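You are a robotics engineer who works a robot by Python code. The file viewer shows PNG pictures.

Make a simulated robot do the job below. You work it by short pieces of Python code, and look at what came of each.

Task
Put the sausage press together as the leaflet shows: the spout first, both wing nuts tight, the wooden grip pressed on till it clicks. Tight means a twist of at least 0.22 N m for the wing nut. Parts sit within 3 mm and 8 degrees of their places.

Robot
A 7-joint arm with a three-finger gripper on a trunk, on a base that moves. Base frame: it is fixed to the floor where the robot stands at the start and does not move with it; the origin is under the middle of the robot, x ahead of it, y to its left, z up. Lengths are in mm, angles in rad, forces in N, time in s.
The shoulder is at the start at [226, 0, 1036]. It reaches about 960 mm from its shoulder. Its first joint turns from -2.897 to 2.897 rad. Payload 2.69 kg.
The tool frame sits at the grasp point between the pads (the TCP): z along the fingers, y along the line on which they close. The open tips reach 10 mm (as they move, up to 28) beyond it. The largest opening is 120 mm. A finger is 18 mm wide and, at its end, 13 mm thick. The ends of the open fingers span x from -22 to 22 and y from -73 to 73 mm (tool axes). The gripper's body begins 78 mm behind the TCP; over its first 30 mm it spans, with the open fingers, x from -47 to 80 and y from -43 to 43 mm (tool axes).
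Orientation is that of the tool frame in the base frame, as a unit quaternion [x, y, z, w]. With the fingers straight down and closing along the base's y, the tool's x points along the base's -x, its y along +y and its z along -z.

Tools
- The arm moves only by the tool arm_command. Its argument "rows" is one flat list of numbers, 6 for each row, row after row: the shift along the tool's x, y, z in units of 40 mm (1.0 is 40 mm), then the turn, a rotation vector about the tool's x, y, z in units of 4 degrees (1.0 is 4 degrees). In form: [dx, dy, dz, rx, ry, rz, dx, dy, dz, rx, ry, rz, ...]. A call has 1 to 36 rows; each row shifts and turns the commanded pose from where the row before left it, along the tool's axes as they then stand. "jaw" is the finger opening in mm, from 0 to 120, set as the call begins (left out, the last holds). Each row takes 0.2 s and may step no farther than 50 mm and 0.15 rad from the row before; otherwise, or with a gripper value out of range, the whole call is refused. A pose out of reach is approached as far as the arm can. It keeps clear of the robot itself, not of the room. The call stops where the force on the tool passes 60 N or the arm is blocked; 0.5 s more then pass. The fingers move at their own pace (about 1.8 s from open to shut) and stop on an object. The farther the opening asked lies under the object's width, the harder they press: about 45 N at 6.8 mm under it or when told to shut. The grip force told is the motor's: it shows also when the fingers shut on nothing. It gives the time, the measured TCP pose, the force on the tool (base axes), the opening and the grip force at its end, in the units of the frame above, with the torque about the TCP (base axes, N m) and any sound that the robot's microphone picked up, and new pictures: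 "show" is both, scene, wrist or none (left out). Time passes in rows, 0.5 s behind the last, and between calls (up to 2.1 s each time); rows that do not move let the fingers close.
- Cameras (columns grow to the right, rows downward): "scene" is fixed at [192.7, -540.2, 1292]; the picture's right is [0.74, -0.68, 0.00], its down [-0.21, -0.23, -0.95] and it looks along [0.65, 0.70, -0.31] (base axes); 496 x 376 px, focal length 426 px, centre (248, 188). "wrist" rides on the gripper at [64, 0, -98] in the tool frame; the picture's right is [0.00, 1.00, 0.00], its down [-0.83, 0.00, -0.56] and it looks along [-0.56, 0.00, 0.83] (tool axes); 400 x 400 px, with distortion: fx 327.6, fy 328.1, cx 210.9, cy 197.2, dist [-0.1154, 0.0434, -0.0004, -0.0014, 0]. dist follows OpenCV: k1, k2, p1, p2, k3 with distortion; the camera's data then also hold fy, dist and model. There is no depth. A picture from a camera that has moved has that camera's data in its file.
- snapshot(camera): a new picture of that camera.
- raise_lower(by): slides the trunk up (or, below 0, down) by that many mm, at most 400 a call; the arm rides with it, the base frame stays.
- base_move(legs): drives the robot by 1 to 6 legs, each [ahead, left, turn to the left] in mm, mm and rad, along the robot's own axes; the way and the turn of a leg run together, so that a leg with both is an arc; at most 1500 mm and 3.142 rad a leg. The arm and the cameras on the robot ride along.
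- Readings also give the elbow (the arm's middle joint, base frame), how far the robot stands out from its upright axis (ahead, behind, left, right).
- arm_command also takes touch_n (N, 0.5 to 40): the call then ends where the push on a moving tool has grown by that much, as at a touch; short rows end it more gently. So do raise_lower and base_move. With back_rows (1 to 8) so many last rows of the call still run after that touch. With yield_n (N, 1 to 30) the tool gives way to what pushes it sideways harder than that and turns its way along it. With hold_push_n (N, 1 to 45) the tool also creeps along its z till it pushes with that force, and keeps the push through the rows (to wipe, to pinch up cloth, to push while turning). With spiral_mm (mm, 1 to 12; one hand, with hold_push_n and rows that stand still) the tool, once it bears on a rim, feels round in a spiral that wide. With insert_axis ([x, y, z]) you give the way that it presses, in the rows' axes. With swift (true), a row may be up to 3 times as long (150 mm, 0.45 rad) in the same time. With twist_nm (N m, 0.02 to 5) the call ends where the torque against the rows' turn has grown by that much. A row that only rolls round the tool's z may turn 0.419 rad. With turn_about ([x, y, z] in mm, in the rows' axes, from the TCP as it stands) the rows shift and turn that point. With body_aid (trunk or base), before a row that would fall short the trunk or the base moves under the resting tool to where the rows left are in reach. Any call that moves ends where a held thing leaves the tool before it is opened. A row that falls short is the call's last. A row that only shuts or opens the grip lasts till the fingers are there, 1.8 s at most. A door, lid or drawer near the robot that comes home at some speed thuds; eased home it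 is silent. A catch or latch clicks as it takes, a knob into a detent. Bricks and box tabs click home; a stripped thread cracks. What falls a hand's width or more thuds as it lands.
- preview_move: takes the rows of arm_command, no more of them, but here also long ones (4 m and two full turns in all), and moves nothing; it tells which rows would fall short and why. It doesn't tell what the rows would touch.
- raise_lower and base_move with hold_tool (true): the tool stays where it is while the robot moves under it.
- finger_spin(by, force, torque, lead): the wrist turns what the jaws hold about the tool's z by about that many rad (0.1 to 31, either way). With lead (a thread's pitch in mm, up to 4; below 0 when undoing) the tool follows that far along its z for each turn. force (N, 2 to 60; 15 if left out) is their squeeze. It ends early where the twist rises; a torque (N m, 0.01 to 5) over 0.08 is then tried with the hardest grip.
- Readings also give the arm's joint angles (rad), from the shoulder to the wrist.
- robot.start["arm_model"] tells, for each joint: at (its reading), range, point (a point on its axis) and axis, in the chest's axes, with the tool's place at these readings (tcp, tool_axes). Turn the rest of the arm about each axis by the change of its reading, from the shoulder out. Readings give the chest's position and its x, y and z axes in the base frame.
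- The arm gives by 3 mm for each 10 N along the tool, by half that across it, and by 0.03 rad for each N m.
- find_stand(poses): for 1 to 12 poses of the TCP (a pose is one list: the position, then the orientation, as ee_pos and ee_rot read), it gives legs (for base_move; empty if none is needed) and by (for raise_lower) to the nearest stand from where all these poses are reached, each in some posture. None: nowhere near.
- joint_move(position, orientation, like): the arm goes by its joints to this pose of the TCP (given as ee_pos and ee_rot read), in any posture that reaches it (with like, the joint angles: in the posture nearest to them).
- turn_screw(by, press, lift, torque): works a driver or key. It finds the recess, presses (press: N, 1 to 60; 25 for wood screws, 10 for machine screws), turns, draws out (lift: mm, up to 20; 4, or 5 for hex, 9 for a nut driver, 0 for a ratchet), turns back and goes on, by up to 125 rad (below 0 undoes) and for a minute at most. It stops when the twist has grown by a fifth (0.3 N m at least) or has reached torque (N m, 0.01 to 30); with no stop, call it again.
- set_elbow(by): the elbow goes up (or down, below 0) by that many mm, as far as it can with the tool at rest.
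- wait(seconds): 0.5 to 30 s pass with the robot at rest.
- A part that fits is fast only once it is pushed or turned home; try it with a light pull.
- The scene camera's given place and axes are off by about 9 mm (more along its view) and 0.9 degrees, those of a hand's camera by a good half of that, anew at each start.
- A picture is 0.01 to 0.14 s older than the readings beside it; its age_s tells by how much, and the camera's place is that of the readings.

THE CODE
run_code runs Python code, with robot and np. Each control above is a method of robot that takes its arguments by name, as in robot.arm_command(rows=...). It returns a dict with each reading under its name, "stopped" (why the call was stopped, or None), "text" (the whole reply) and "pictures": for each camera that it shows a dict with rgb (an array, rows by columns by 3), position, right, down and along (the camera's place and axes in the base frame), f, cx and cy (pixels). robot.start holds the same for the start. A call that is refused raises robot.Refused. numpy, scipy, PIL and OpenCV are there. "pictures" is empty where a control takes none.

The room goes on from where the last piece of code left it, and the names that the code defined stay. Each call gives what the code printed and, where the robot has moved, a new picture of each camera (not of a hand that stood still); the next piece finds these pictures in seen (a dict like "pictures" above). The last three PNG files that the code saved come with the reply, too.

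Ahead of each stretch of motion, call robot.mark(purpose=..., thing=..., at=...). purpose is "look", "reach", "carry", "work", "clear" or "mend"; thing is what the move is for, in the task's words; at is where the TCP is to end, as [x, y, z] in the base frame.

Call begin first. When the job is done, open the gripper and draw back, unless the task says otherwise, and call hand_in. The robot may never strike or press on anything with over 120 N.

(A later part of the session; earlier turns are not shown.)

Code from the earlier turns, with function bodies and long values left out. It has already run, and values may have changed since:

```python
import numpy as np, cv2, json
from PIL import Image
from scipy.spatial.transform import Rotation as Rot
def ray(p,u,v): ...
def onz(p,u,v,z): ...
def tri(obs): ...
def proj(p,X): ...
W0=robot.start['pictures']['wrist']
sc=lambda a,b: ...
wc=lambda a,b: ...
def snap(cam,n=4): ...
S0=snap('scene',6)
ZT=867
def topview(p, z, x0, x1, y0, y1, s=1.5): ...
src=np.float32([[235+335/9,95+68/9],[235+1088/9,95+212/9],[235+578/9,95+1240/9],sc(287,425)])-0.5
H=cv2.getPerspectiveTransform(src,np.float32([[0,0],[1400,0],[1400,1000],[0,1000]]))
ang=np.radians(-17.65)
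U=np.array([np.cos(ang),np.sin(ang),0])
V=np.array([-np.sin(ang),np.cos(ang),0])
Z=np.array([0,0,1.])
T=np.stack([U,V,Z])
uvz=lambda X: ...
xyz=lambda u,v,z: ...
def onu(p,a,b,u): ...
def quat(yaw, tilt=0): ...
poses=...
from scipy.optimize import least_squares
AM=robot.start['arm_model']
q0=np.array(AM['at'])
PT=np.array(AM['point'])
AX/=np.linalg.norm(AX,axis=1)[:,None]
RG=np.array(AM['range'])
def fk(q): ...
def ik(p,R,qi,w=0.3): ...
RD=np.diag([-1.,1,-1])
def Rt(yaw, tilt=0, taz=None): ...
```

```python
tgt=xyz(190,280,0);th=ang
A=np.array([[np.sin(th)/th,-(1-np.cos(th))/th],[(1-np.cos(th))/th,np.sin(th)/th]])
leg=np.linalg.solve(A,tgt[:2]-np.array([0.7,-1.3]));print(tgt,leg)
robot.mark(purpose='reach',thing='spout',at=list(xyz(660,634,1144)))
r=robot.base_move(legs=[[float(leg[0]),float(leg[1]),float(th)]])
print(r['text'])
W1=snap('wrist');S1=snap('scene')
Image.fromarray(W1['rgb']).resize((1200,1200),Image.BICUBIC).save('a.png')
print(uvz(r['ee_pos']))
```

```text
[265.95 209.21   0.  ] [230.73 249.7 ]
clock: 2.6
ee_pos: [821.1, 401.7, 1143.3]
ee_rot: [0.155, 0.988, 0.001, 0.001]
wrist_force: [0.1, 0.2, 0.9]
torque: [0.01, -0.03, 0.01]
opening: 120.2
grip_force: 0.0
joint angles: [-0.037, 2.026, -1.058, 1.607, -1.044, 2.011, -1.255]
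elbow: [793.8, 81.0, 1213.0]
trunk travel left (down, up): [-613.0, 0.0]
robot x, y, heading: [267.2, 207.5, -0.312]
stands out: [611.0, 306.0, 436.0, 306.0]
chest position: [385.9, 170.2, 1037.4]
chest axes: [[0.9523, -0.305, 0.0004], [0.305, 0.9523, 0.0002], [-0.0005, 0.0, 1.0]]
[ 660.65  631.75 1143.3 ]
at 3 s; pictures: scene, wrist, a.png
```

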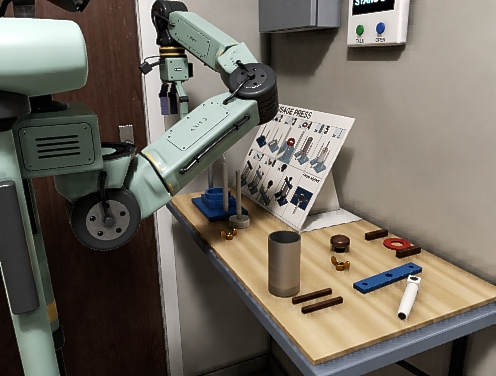

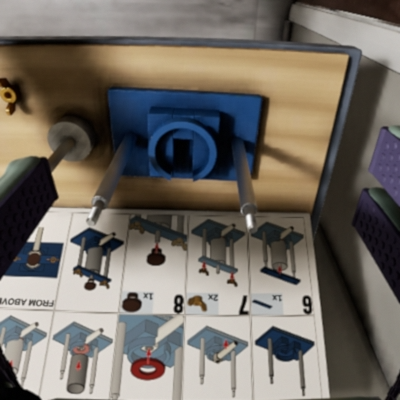

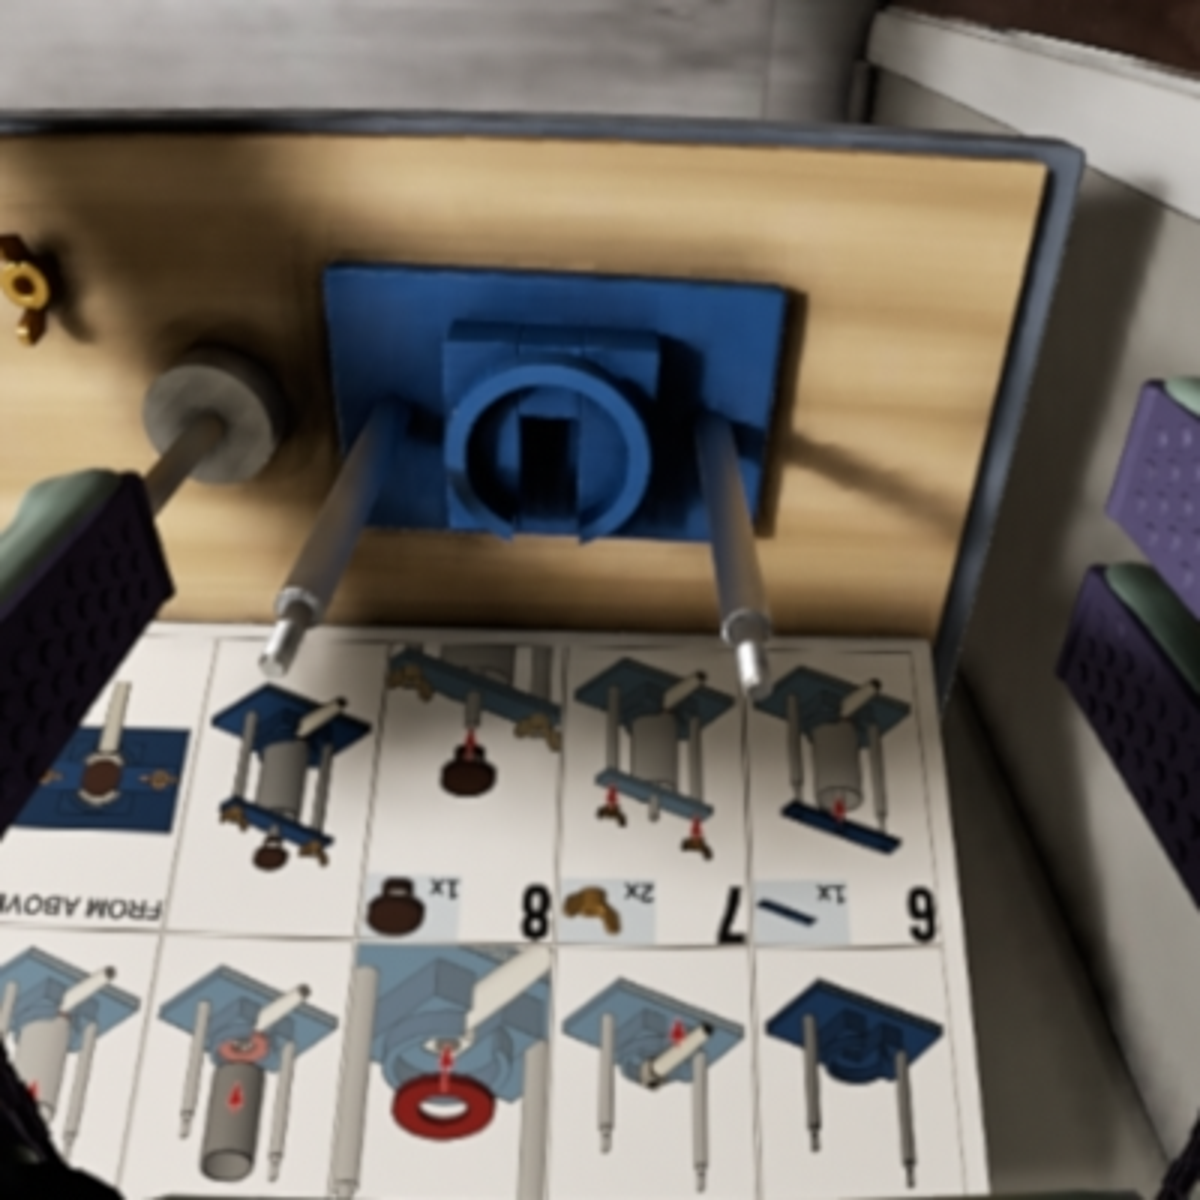

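```python
def crop(p,x0,y0,x1,y1,s,name,gamma=1.0,rot=False):
    a=p['rgb'].astype(float)/255
    a=(a**gamma*255).astype(np.uint8)
    im=Image.fromarray(a).crop((x0,y0,x1,y1)).resize((int((x1-x0)*s),int((y1-y0)*s)),Image.BICUBIC)
    if rot: im=im.rotate(180)
    im.save(name)
crop(W1,0,205,335,400,4.5,'a.png',0.8,True)
crop(W1,85,75,275,240,7,'b.png',0.6)
```

```text
at 3 s; pictures: a.png, b.png
```

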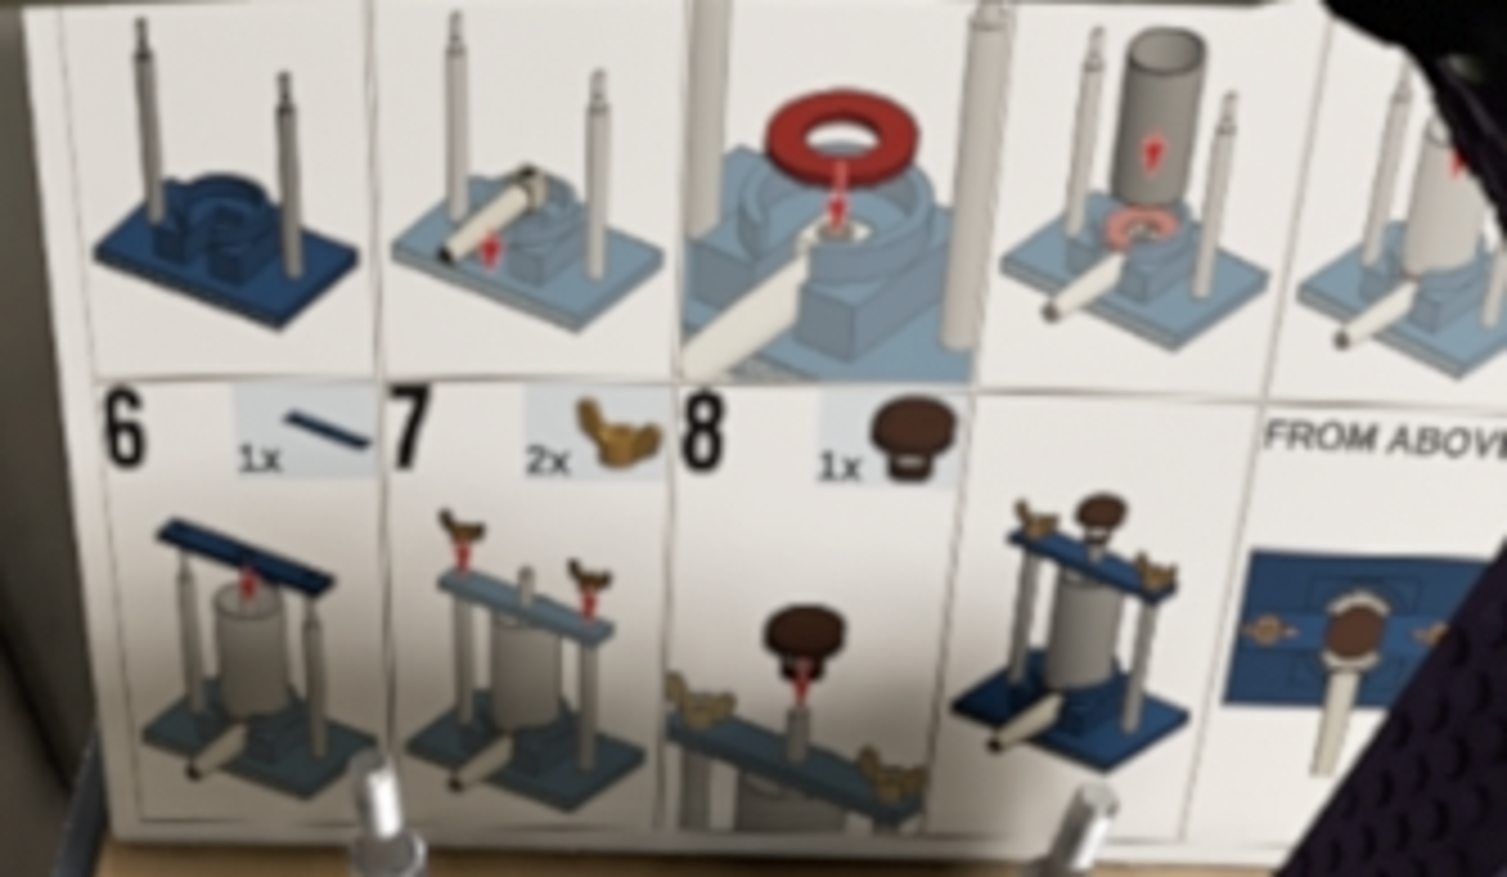

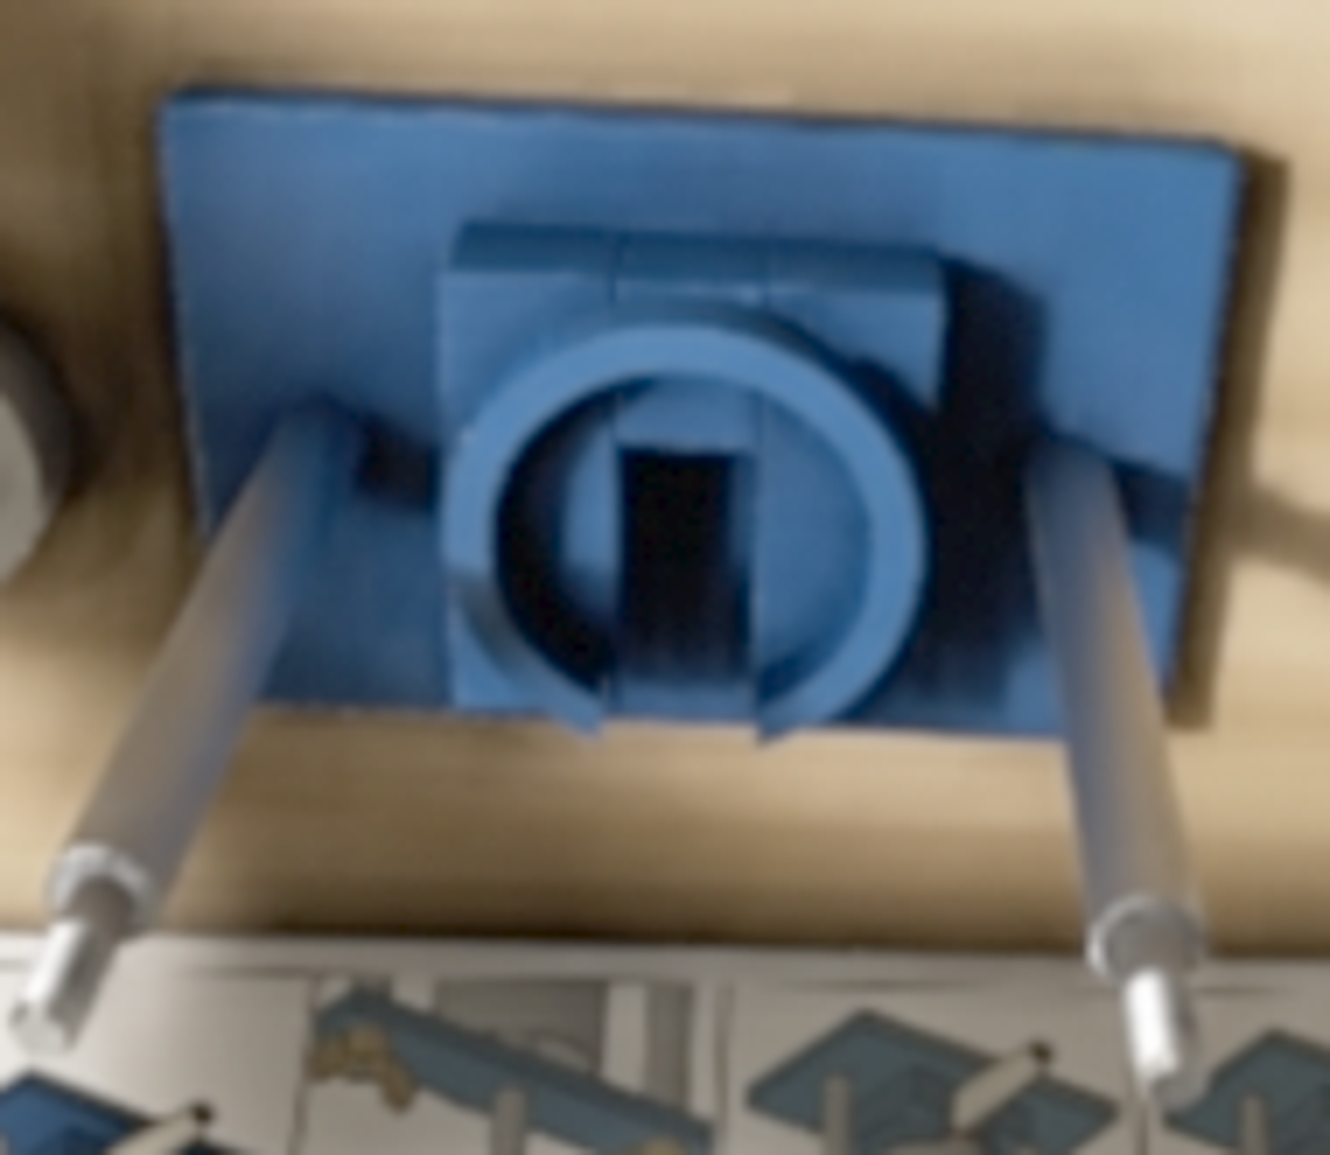

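```python
from scipy.spatial.transform import Slerp
LAST=r
def pose(r=None):
    r=r or LAST
    return uvz(r['ee_pos']),T@Rot.from_quat(r['ee_rot']).as_matrix()
def yawof(R): return np.degrees(np.arctan2(-R[0,1],R[1,1]))
def mkrows(wps,start=None,step=40,astep=0.12,ease=True,nmin=1):
    p0,R0=start or pose()
    Ps=[np.array(p0,float)]+[np.array(w[0],float) for w in wps];Rs=[R0]+[w[1] for w in wps]
    c=[0]
    for i in range(len(wps)):
        c.append(c[-1]+max(np.linalg.norm(Ps[i+1]-Ps[i])/step,Rot.from_matrix(Rs[i].T@Rs[i+1]).magnitude()/astep,1e-6))
    c=np.array(c);L=c[-1]
    if ease and L>2:
        n=int(np.ceil(L+1));w=np.ones(n);w[0]=w[-1]=0.5
    else:
        n=max(nmin,int(np.ceil(L)));w=np.ones(n)
    s=np.clip(np.cumsum(w)/w.sum()*L,0,L)
    sl=Slerp(c,Rot.from_matrix(np.array(Rs)));Ps=np.array(Ps)
    rows=[];p,R=Ps[0],R0
    for x in s:
        pn=np.array([np.interp(x,c,Ps[:,k]) for k in range(3)]);Rn=sl(x).as_matrix()
        rows+=list(R.T@(pn-p)/40)+list(np.degrees(Rot.from_matrix(R.T@Rn).as_rotvec())/4)
        p,R=pn,Rn
    return [float(x) for x in rows]
def rep(r):
    global LAST
    LAST=r;p,R=pose(r)
    print('t',r['clock'],'uvz',p,'yaw %.2f'%yawof(R),'zaxis',np.round(R[:,2]*100,1),'F',uvz(r['wrist_force']),'M',uvz(r['torque']),'open',r['opening'],'gf',r['grip_force'],'| stop:',r['stopped'])
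    print('   q',r['joint angles'],'elbow',uvz(r['elbow']).round())
    std=('clock','ee_pos','ee_rot','wrist_force','torque:','opening','grip_force','joint angles','elbow','trunk travel','robot x','stands out','chest ')
    for l in r['text'].split('\n'):
        if not l.startswith(std): print('   >>',l)
    return r
def go(wps,step=40,astep=0.12,still=0,start=None,ease=True,**kw):
    rows=mkrows(wps,start=start,step=step,astep=astep,ease=ease)+[0.]*6*still
    return rep(robot.arm_command(rows=rows,**kw))
def prev(wps,**kw):
    print(robot.preview_move(rows=mkrows(wps,**kw))['text'])
VIEWS={'W0':W0,'W1':W1}
def look(name,n=3,save=None):
    p=snap('wrist',n);p['pose']=pose();p['q']=LAST['joint angles'];p['open']=LAST['opening'];VIEWS[name]=p
    if save: Image.fromarray(p['rgb']).resize((1200,1200),Image.BICUBIC).save(save)
    return p
P1=((700,470,1135),Rt(-15));P2=((830,240,1080),Rt(-50));P3=((850,20,1000),Rt(-144))
prev([P1,P2,P3])
robot.mark(purpose='reach',thing='spout',at=list(xyz(850,0,890)))
go([P1],jaw=70);look('W2',save='a.png')
```

```text
every row is in reach
t 4.3 uvz [ 701.62  471.   1135.1 ] yaw -14.87 zaxis [  -0.     0.2 -100. ] F [ 0.68 -0.83 -1.2 ] M [0.01 0.03 0.03] open 70.0 gf 0.0 | stop: None
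   q [0.482, 1.97, -0.888, 1.887, -0.916, 2.012, -1.18] elbow [ 715.  150. 1198.]
   >> joints allow a turn about the tool's z of: [4.189, -1.745]
at 4 s; pictures: scene, wrist, a.png
```

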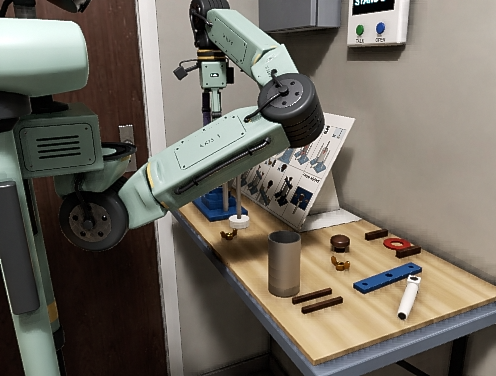

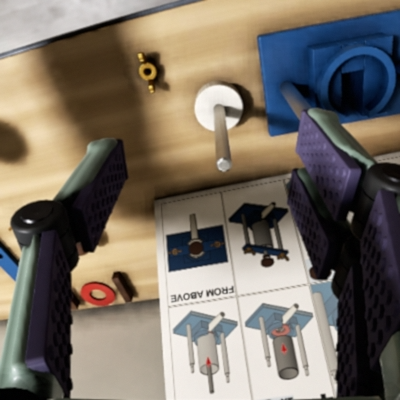

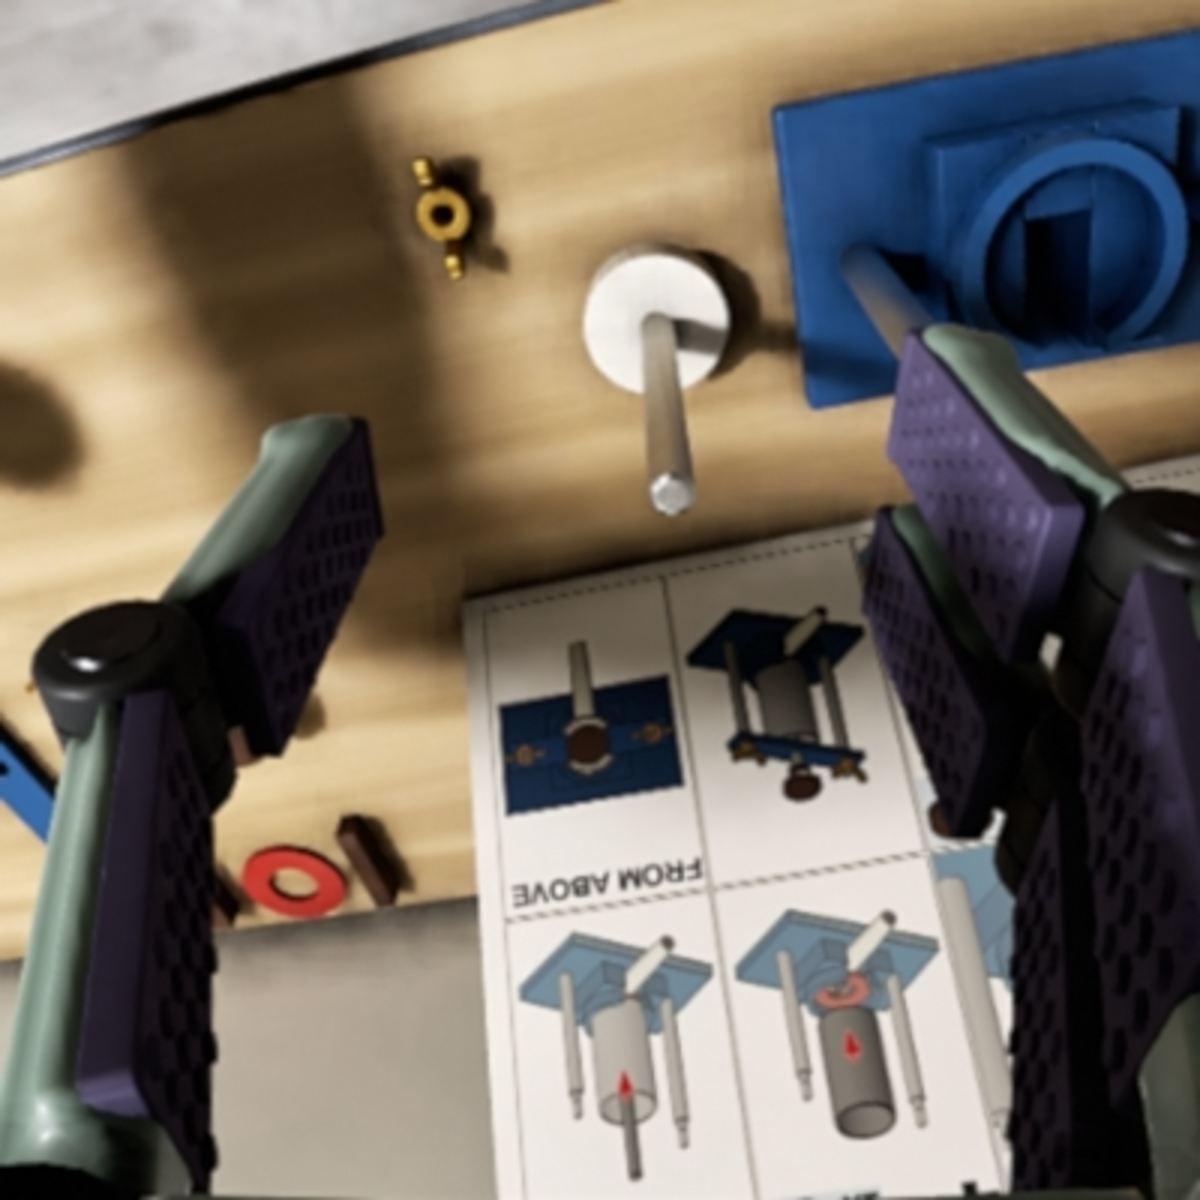

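```python
P2=((860,215,1070),Rt(-35))
go([P2]);look('W3',save='a.png')
```

```text
t 6.6 uvz [ 859.75  215.1  1070.2 ] yaw -35.22 zaxis [  -0.5   -0.5 -100. ] F [-0.41  0.29  0.  ] M [ 0.03 -0.    0.03] open 70.0 gf 0.0 | stop: None
   q [1.08, 1.932, -1.159, 1.719, -1.131, 1.902, -1.742] elbow [ 602.    2. 1176.]
   >> joints allow a turn about the tool's z of: [4.887, -1.222]
at 7 s; pictures: scene, wrist, a.png
```

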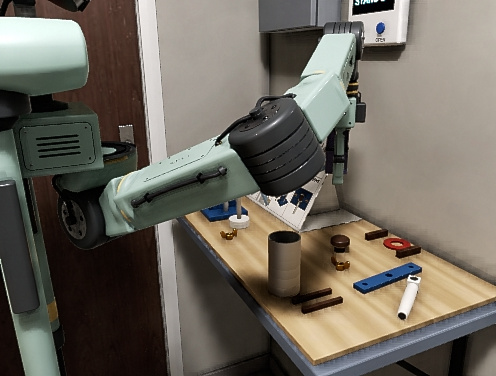

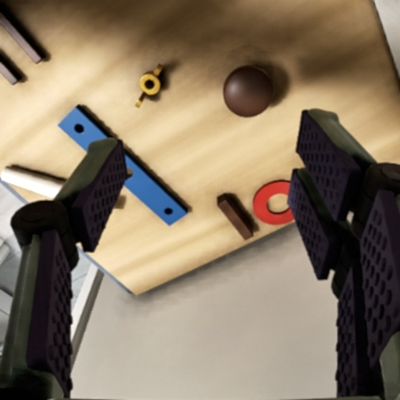

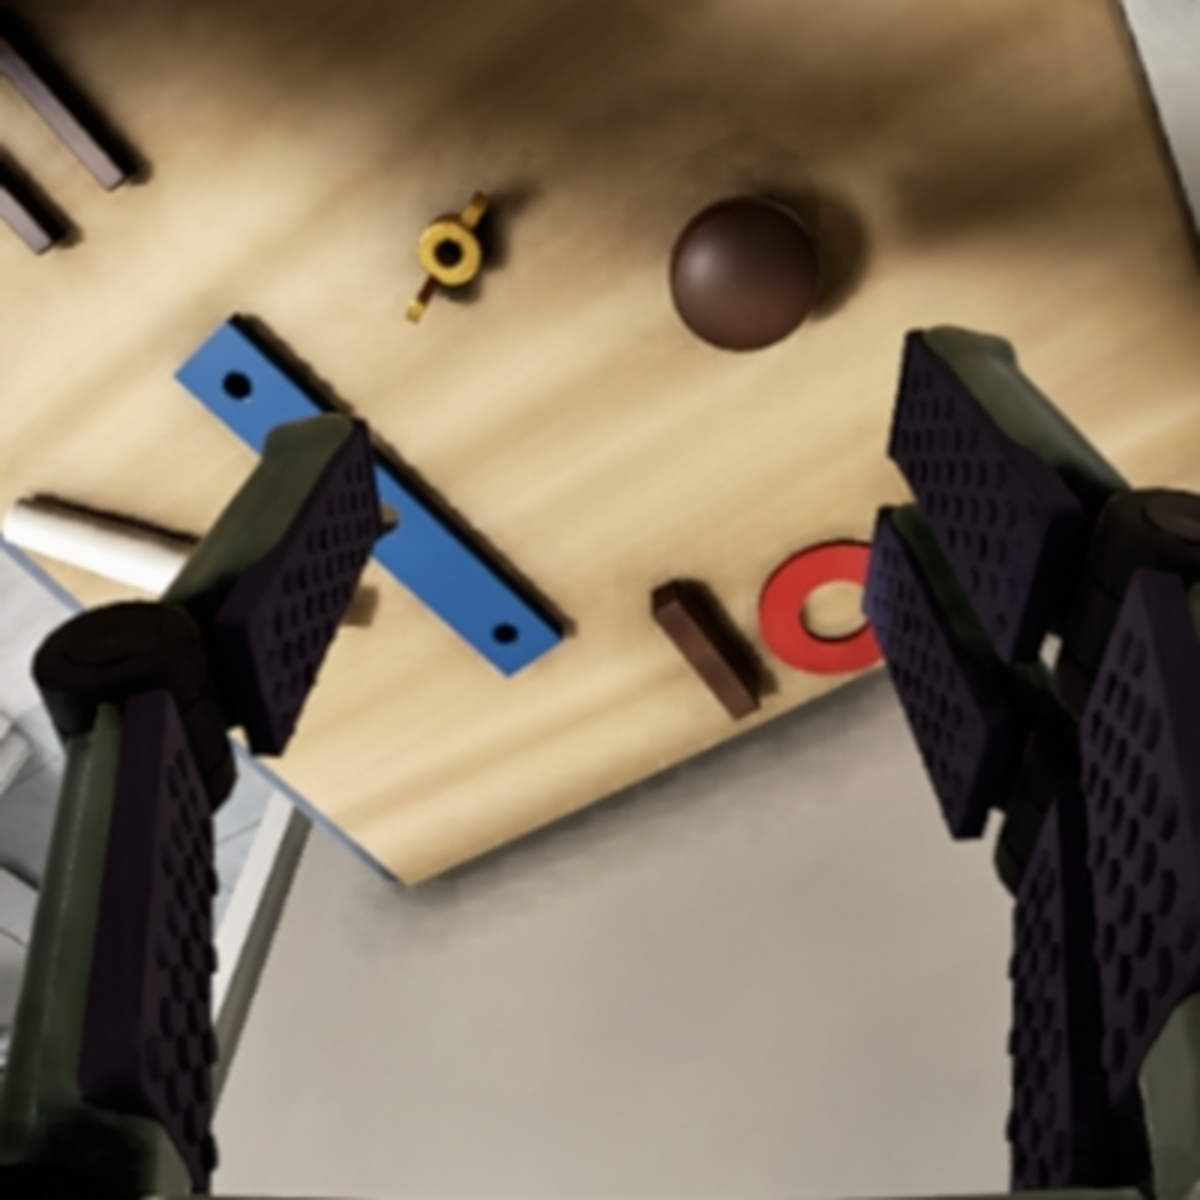

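```python
P3=((908,55,1010),Rt(-135))
go([P3]);look('W4',save='a.png')
```

```text
t 10.3 uvz [ 909.43   53.35 1011.5 ] yaw -134.58 zaxis [   0.3    0.2 -100. ] F [ 0.23  0.6  -0.8 ] M [0.03 0.03 0.  ] open 70.0 gf 0.0 | stop: None
   q [1.23, 1.993, -1.473, 1.475, -1.154, 1.695, -0.501] elbow [ 558.  -19. 1185.]
   >> joints allow a turn about the tool's z of: [1.047, -2.443]
at 10 s; pictures: scene, wrist, a.png
```

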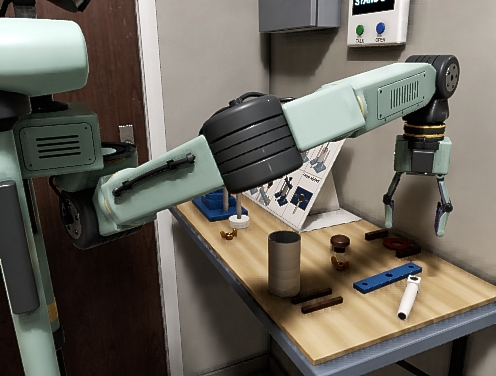

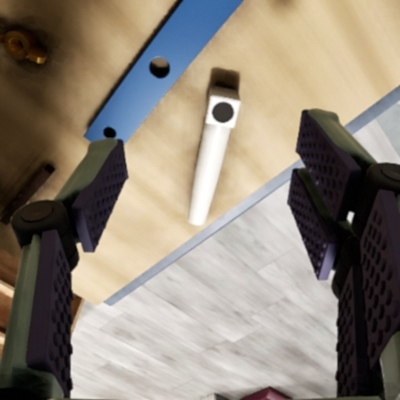

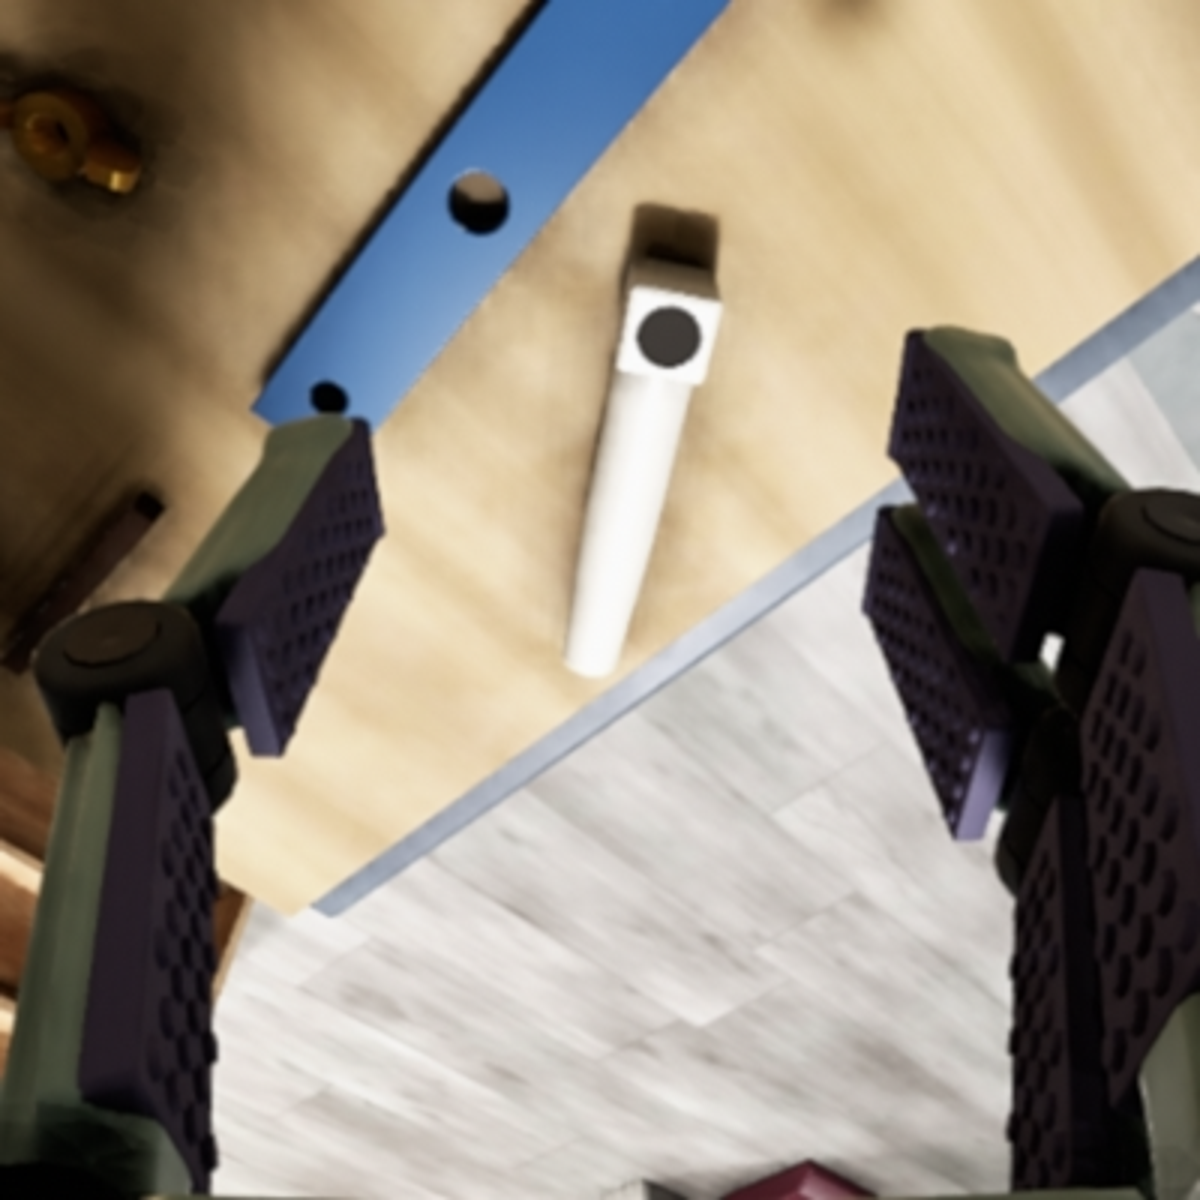

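```python
VIEWS['S0']=S0
CAM_P=np.array([64,0,-98.]);
def camTR(p):   # nominal camera pose in table axes; columns right, down, along
    R=np.stack([p['right'],p['down'],p['along']],1);u,_,vt=np.linalg.svd(R)
    return T@np.array(p['position']),T@(u@vt)
CAL={'w':np.zeros(6),'s':np.zeros(6)};DV={}
def cam(name,cal=None,dv=None):
    p=VIEWS[name];cal=cal or CAL;dv=DV if dv is None else dv
    o,R=camTR(p);c=cal['w' if 'dist' in p else 's']+dv.get(name,0)
    o=o+R@c[:3];R=R@Rot.from_rotvec(c[3:]/1000).as_matrix()
    q=dict(p);q.update(position=o,right=R[:,0],down=R[:,1],along=R[:,2]);return q
t3=lambda a,b:(a/3,b/3)
c7=lambda a,b:(85+a/7,75+b/7)
s10=lambda a,b:(330+a/10,215+b/10)
s10b=lambda a,b:(180+a/10,135+b/10)
w8=lambda a,b:(130+a/8,270+b/8)
OBS={
'plNR':{'W1':c7(160,105),'W2':t3(773,112),'W0':w8(288,125),'S0':s10b(300,835)},
'plNL':{'W1':c7(1240,155),'W0':w8(1025,300),'S0':s10b(112,637)},
'plFR':{'W2':t3(812,407),'W0':w8(153,420),'S0':s10b(680,765)},
'slotR':{'W1':c7(617,447),'W2':t3(1027,220)},
'slotL':{'W1':c7(757,452),'W2':t3(1092,208)},
'pedNR':{'W1':c7(440,272),'W2':t3(930,152),'W0':w8(468,335),'S0':s10b(288,662)},
'pedNL':{'W1':c7(945,292),'W2':t3(1181,110),'S0':s10b(212,595)},
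'studR':{'W1':c7(40,1025),'S0':s10b(437,175)},
'studL':{'W1':c7(1165,1080),'S0':s10b(289,93)},
'tabNL':{'W1':t3(1048,165),'W0':t3(947,880),'S0':sc(35,467)},
'nut1':{'W1':t3(24,285),'W2':t3(443,214),'S0':s10b(495,992)},
'plunger':{'W2':t3(672,493),'W0':t3(326,1122),'S0':s10b(578,360)},
'ring':{'W2':t3(294,882),'W3':t3(835,607),'S0':s10(670,283)},
'barH1':{'W3':t3(237,385),'W4':t3(329,398),'S0':s10(350,690)},
'barH2':{'W4':t3(479,203),'S0':s10(590,601)},
'barH3':{'W3':t3(505,633),'S0':s10(810,518)},
'barC1':{'W3':t3(228,320),'W4':t3(250,410),'S0':s10(232,686)},
'barC2':{'W3':t3(174,376),'S0':s10(340,758)},
'barC3':{'W3':t3(508,678),'S0':s10(920,526)},
'barC4':{'W3':t3(563,635),'S0':s10(808,472)},
'nut2':{'W3':t3(449,253),'W4':t3(50,132),'S0':s10(110,487)},
'spoutH':{'W4':t3(669,336),'S0':s10(840,634)},
'tabNR':{'W4':t3(292,916),'S0':sc(617,1122)},
}
names=list(OBS);X0=np.array([tri([(cam(v),*uv) for v,uv in OBS[n].items()])[0] for n in names])
wv=['W0','W1','W2','W3','W4']
# finger pad corners (tool frame) seen in the wrist pictures
Rc=np.array([[0,1,0],[-0.8312,0,-0.5559],[-0.5559,0,0.8312]]).T
def toolcam(cal=None):
    c=(cal or CAL)['w'];q=dict(W1);R=Rc@Rot.from_rotvec(c[3:]/1000).as_matrix()
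    q.update(position=CAM_P+Rc@c[:3],right=R[:,0],down=R[:,1],along=R[:,2]);return q
def res(x):
    cal={'w':x[:6],'s':x[6:12]};dv={v:x[12+6*i:18+6*i] for i,v in enumerate(wv)};X=x[42:].reshape(-1,3)
    C={v:cam(v,cal,dv) for v in wv+['S0']};r=[]
    for n,P in zip(names,X):
        for v,uv in OBS[n].items(): r+=list((proj(C[v],P)[0]-uv)/0.5)
    r+=list(x[:3]/3)+list(x[3:6]/6)+list(x[6:9]/6)+list(x[9:12]/10)
    for v in wv: r+=list(dv[v]/(np.array([.4,.4,.4,1.5,1.5,1.5])*(4 if v=='W0' else 1)))
    return np.array(r)
sol=least_squares(res,np.r_[np.zeros(42),X0.ravel()],loss='soft_l1')
x=sol.x;print('cost',sol.cost,len(sol.fun));sd=np.sqrt(np.diag(np.linalg.inv(sol.jac.T@sol.jac)))
CAL={'w':x[:6],'s':x[6:12]};DV={v:x[12+6*i:18+6*i] for i,v in enumerate(wv)}
print(CAL,sd[:12]);print(DV)
for i,n in enumerate(names): print(n,x[42+3*i:45+3*i],sd[42+3*i:45+3*i],[np.round(proj(cam(v),x[42+3*i:45+3*i])[0]-uv,1).tolist() for v,uv in OBS[n].items()])
def ony(p,a,b,y):
    o,d=ray(p,a,b);return o+d*(y-o[1])/d[1]
for c in [None,{'w':np.zeros(6)}]:
    tc=toolcam(c);print('cam',tc['position'])
    for n,a,y in [('70 L near',(366,420),-35),('70 L far',(385,532),-35),('70 R1 near',(908,333),35),('70 R1 far',(888,455),35),('70 R2 near',(878,511),35),('70 R2 far',(862,607),35),('120 L near',(140,474),-60),('120 L far',(176,592),-60),('120 R1 near',(1145,383),60),('120 R1 far',(1106,512),60),('120 R2 near',(1088,568),60),('120 R2 far',(1057,668),60)]:
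        print(n,ony(tc,*t3(*a),y))
```

```text
cost 26.047718104529043 162
{'w': array([-0.36,  0.36,  0.61, -8.09,  7.84,  0.82]), 's': array([-2.12, -3.44,  8.13,  3.04,  6.93, 26.72])} [1.38 1.96 2.64 4.56 5.14 3.13 3.83 5.18 4.68 4.83 3.91 4.24]
{'W0': array([-0.06,  0.18, -1.68, -1.56,  1.86,  1.73]), 'W1': array([-0.  ,  0.02,  0.13, -0.33,  0.03,  0.01]), 'W2': array([-0.03, -0.13, -0.08,  0.52, -0.07, -0.17]), 'W3': array([ 0.05,  0.13, -0.01, -0.48,  0.14,  0.15]), 'W4': array([-0.01, -0.02,  0.05,  0.09,  0.08, -0.04])}
plNR [699.13 521.71 887.02] [1.36 1.48 3.44] [[0.3, -0.4], [0.0, 0.3], [-1.0, -0.1], [-0.2, -0.5]]
plNL [707.32 690.69 887.32] [1.93 1.81 3.78] [[-0.1, -0.1], [0.2, 0.1], [0.5, 0.0]]
plFR [806.31 517.21 887.33] [1.62 1.76 3.71] [[0.0, 0.2], [-0.0, -0.5], [-0.1, -0.3]]
slotR [745.05 593.16 915.7 ] [1.66 1.57 3.65] [[-0.0, -0.2], [0.1, 0.1]]
slotL [746.26 614.8  914.89] [1.74 1.61 3.69] [[-0.0, -0.2], [0.1, 0.1]]
pedNR [717.47 567.59 914.81] [1.46 1.56 3.49] [[-0.5, 0.3], [3.4, -0.3], [-0.3, -0.3], [0.7, 0.3]]
pedNL [721.96 644.01 912.57] [1.81 1.7  3.7 ] [[0.3, 0.7], [-0.5, -0.6], [0.1, -0.4]]
studR [ 753.17  541.11 1049.38] [1.62 1.39 3.34] [[-0.0, 0.0], [-0.1, 0.1]]
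studL [ 761.02  664.73 1048.7 ] [2.33 1.43 3.74] [[0.0, -0.1], [0.3, -0.2]]
tabNL [663.16 786.94 869.69] [2.19 2.39 4.43] [[-0.2, 0.1], [0.3, 0.4], [-0.4, 0.8]]
nut1 [702.98 405.31 885.89] [1.04 1.33 3.38] [[0.2, 0.1], [-0.2, 0.1], [-0.4, 0.0]]
plunger [ 758.95  467.26 1016.4 ] [1.33 1.26 3.4 ] [[-0.1, -0.1], [0.2, 0.5], [0.3, 0.4]]
ring [1019.95  194.58  877.3 ] [1.91 1.47 3.98] [[-0.1, -0.1], [0.1, 0.2], [-0.2, 0.2]]
barH1 [833.32  82.71 883.97] [0.75 0.72 3.62] [[0.1, 0.1], [-0.1, 0.1], [-0.1, 0.2]]
barH2 [895.04  87.2  883.98] [0.95 0.8  3.79] [[0.0, 0.0], [-0.0, -0.0]]
barH3 [956.6   91.82 884.  ] [1.49 1.09 3.9 ] [[-0.0, -0.2], [0.2, -0.2]]
barC1 [816.55  95.26 883.37] [0.76 0.73 3.6 ] [[-0.6, 0.0], [0.0, -0.4], [-0.1, -0.0]]
barC2 [819.08  67.59 882.54] [0.83 0.96 3.69] [[-0.0, -0.2], [0.3, -0.1]]
barC3 [973.46  79.6  884.02] [1.68 1.2  3.97] [[-0.0, -0.3], [0.4, -0.3]]
barC4 [970.67 107.53 882.38] [1.65 1.17 3.98] [[0.0, 0.2], [-0.4, 0.3]]
nut2 [840.96 164.59 885.62] [0.72 0.87 3.53] [[0.3, 0.2], [0.0, 0.2], [-0.6, 0.0]]
spoutH [907.02  38.98 897.92] [1.04 0.98 3.74] [[0.0, 0.0], [-0.0, -0.0]]
tabNR [644.33 -32.34 873.3 ] [1.71 1.6  3.63] [[0.0, -0.0], [-0.0, -0.0]]
cam [ 63.36  -0.36 -97.69]
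70 L near [  8.98 -35.    23.02]
70 L far [ -8.95 -35.    23.88]
70 R1 near [22.29 35.   19.87]
70 R1 far [ 5.11 35.   20.41]
70 R2 near [-3.82 35.   20.94]
70 R2 far [-20.34  35.    21.16]
120 L near [  8.9  -60.     8.07]
120 L far [ -8.73 -60.     8.21]
120 R1 near [21.69 60.    6.36]
120 R1 far [ 4.37 60.    6.59]
120 R2 near [-4.14 60.    6.83]
120 R2 far [-20.73  60.     6.82]
cam [ 64.   0. -98.]
70 L near [ 11.74 -35.    20.6 ]
70 L far [ -5.71 -35.    21.35]
70 R1 near [23.05 35.   22.22]
70 R1 far [ 5.45 35.   23.15]
70 R2 near [-3.72 35.   23.9 ]
70 R2 far [-20.74  35.    24.48]
120 L near [ 11.12 -60.     6.78]
120 L far [ -6.26 -60.     6.94]
120 R1 near [22.59 60.    7.72]
120 R1 far [ 5.07 60.    8.21]
120 R2 near [-3.56 60.    8.58]
120 R2 far [-20.41  60.     8.81]
at 10 s; pictures: none, as the robot has not moved
```

```python
FO=[((366,420),8.8,-35,0),((385,532),-8.8,-35,0),((908,333),21.6,35,0),((888,455),4.3,35,0),((878,511),-4.3,35,0),((862,607),-21.6,35,0),((140,474),8.8,-60,1),((176,592),-8.8,-60,1),((1145,383),21.6,60,1),((1106,512),4.3,60,1),((1088,568),-4.3,60,1),((1057,668),-21.6,60,1)]
def res2(x):
    r=list(res(x[:-2]));tc=toolcam({'w':x[:6]})
    for a,fx,fy,k in FO: r+=list((proj(tc,[fx,fy,x[-2+k]])[0]-t3(*a))/1.5)
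    r.append((x[-1]-9)/1.5)
    return np.array(r)
OBS['pedNR'].pop('W2')
sol=least_squares(res2,np.r_[x,22,8],loss='soft_l1');x=sol.x;print('cost',sol.cost,x[-2:]);sd=np.sqrt(np.diag(np.linalg.inv(sol.jac.T@sol.jac)))
CAL={'w':x[:6],'s':x[6:12]};DV={v:x[12+6*i:18+6*i] for i,v in enumerate(wv)};print(CAL,sd[:12])
PTS={n:x[42+3*i:45+3*i] for i,n in enumerate(names)}
for n in names: print(n,PTS[n])
def tv(name,z,u0,u1,v0,v1,s,fn,gamma=0.8,grid=10):
    p=cam(name);a=topview(p,z,u0,u1,v0,v1,s);a=((a/255.)**gamma*255).astype(np.uint8).copy()
    for u in range(int(np.ceil(u0/grid)*grid),int(u1),grid):
        y=int(round((u1-u)*s));cv2.line(a,(0,y),(12,y),(255,0,255),1);cv2.putText(a,str(u),(14,y+4),0,0.45,(255,0,255),1)
        for v in range(int(np.ceil(v0/grid)*grid),int(v1),grid): cv2.circle(a,(int(round((v1-v)*s)),y),1,(0,255,0),-1)
    for v in range(int(np.ceil(v0/grid)*grid),int(v1),grid):
        xx=int(round((v1-v)*s));cv2.line(a,(xx,0),(xx,12),(255,0,255),1);cv2.putText(a,str(v),(xx-12,26),0,0.45,(255,0,255),1)
    Image.fromarray(a).save(fn)
crop(VIEWS['W4'],165,55,265,235,7,'a.png',1.6)
crop(S0,385,265,435,330,18,'b.png',1.5)
tv('W1',915,700,820,545,665,9,'c.png',0.55)
```

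```text
cost 19.728702610566536 [23.57  8.67]
{'w': array([-0.62, -0.18,  1.76, -7.74,  7.28, -1.3 ]), 's': array([-0.6 , -2.62,  9.64,  3.34,  5.28, 26.47])} [0.58 0.96 1.24 3.98 3.49 2.4  3.52 4.43 3.32 4.26 3.51 4.11]
plNR [698.93 520.97 886.63]
plNL [706.53 689.71 887.42]
plFR [805.63 516.49 887.31]
slotR [745.04 592.48 914.05]
slotL [746.23 614.15 913.17]
pedNR [716.27 567.78 915.59]
pedNL [721.61 643.15 911.67]
studR [ 752.76  540.98 1048.73]
studL [ 760.19  664.2  1048.1 ]
tabNL [662.35 785.4  869.97]
nut1 [702.92 404.8  885.54]
plunger [ 758.53  466.84 1016.07]
ring [1019.06  194.71  877.16]
barH1 [833.28  82.9  883.82]
barH2 [894.76  87.48 883.82]
barH3 [956.09  92.17 883.84]
barC1 [816.56  95.37 883.23]
barC2 [819.1   67.75 882.4 ]
barC3 [972.91  80.01 883.85]
barC4 [970.06 107.85 882.24]
nut2 [840.76 164.47 885.49]
spoutH [906.8   39.48 897.67]
tabNR [644.94 -32.05 872.97]
at 10 s; pictures: a.png, b.png, c.png
```

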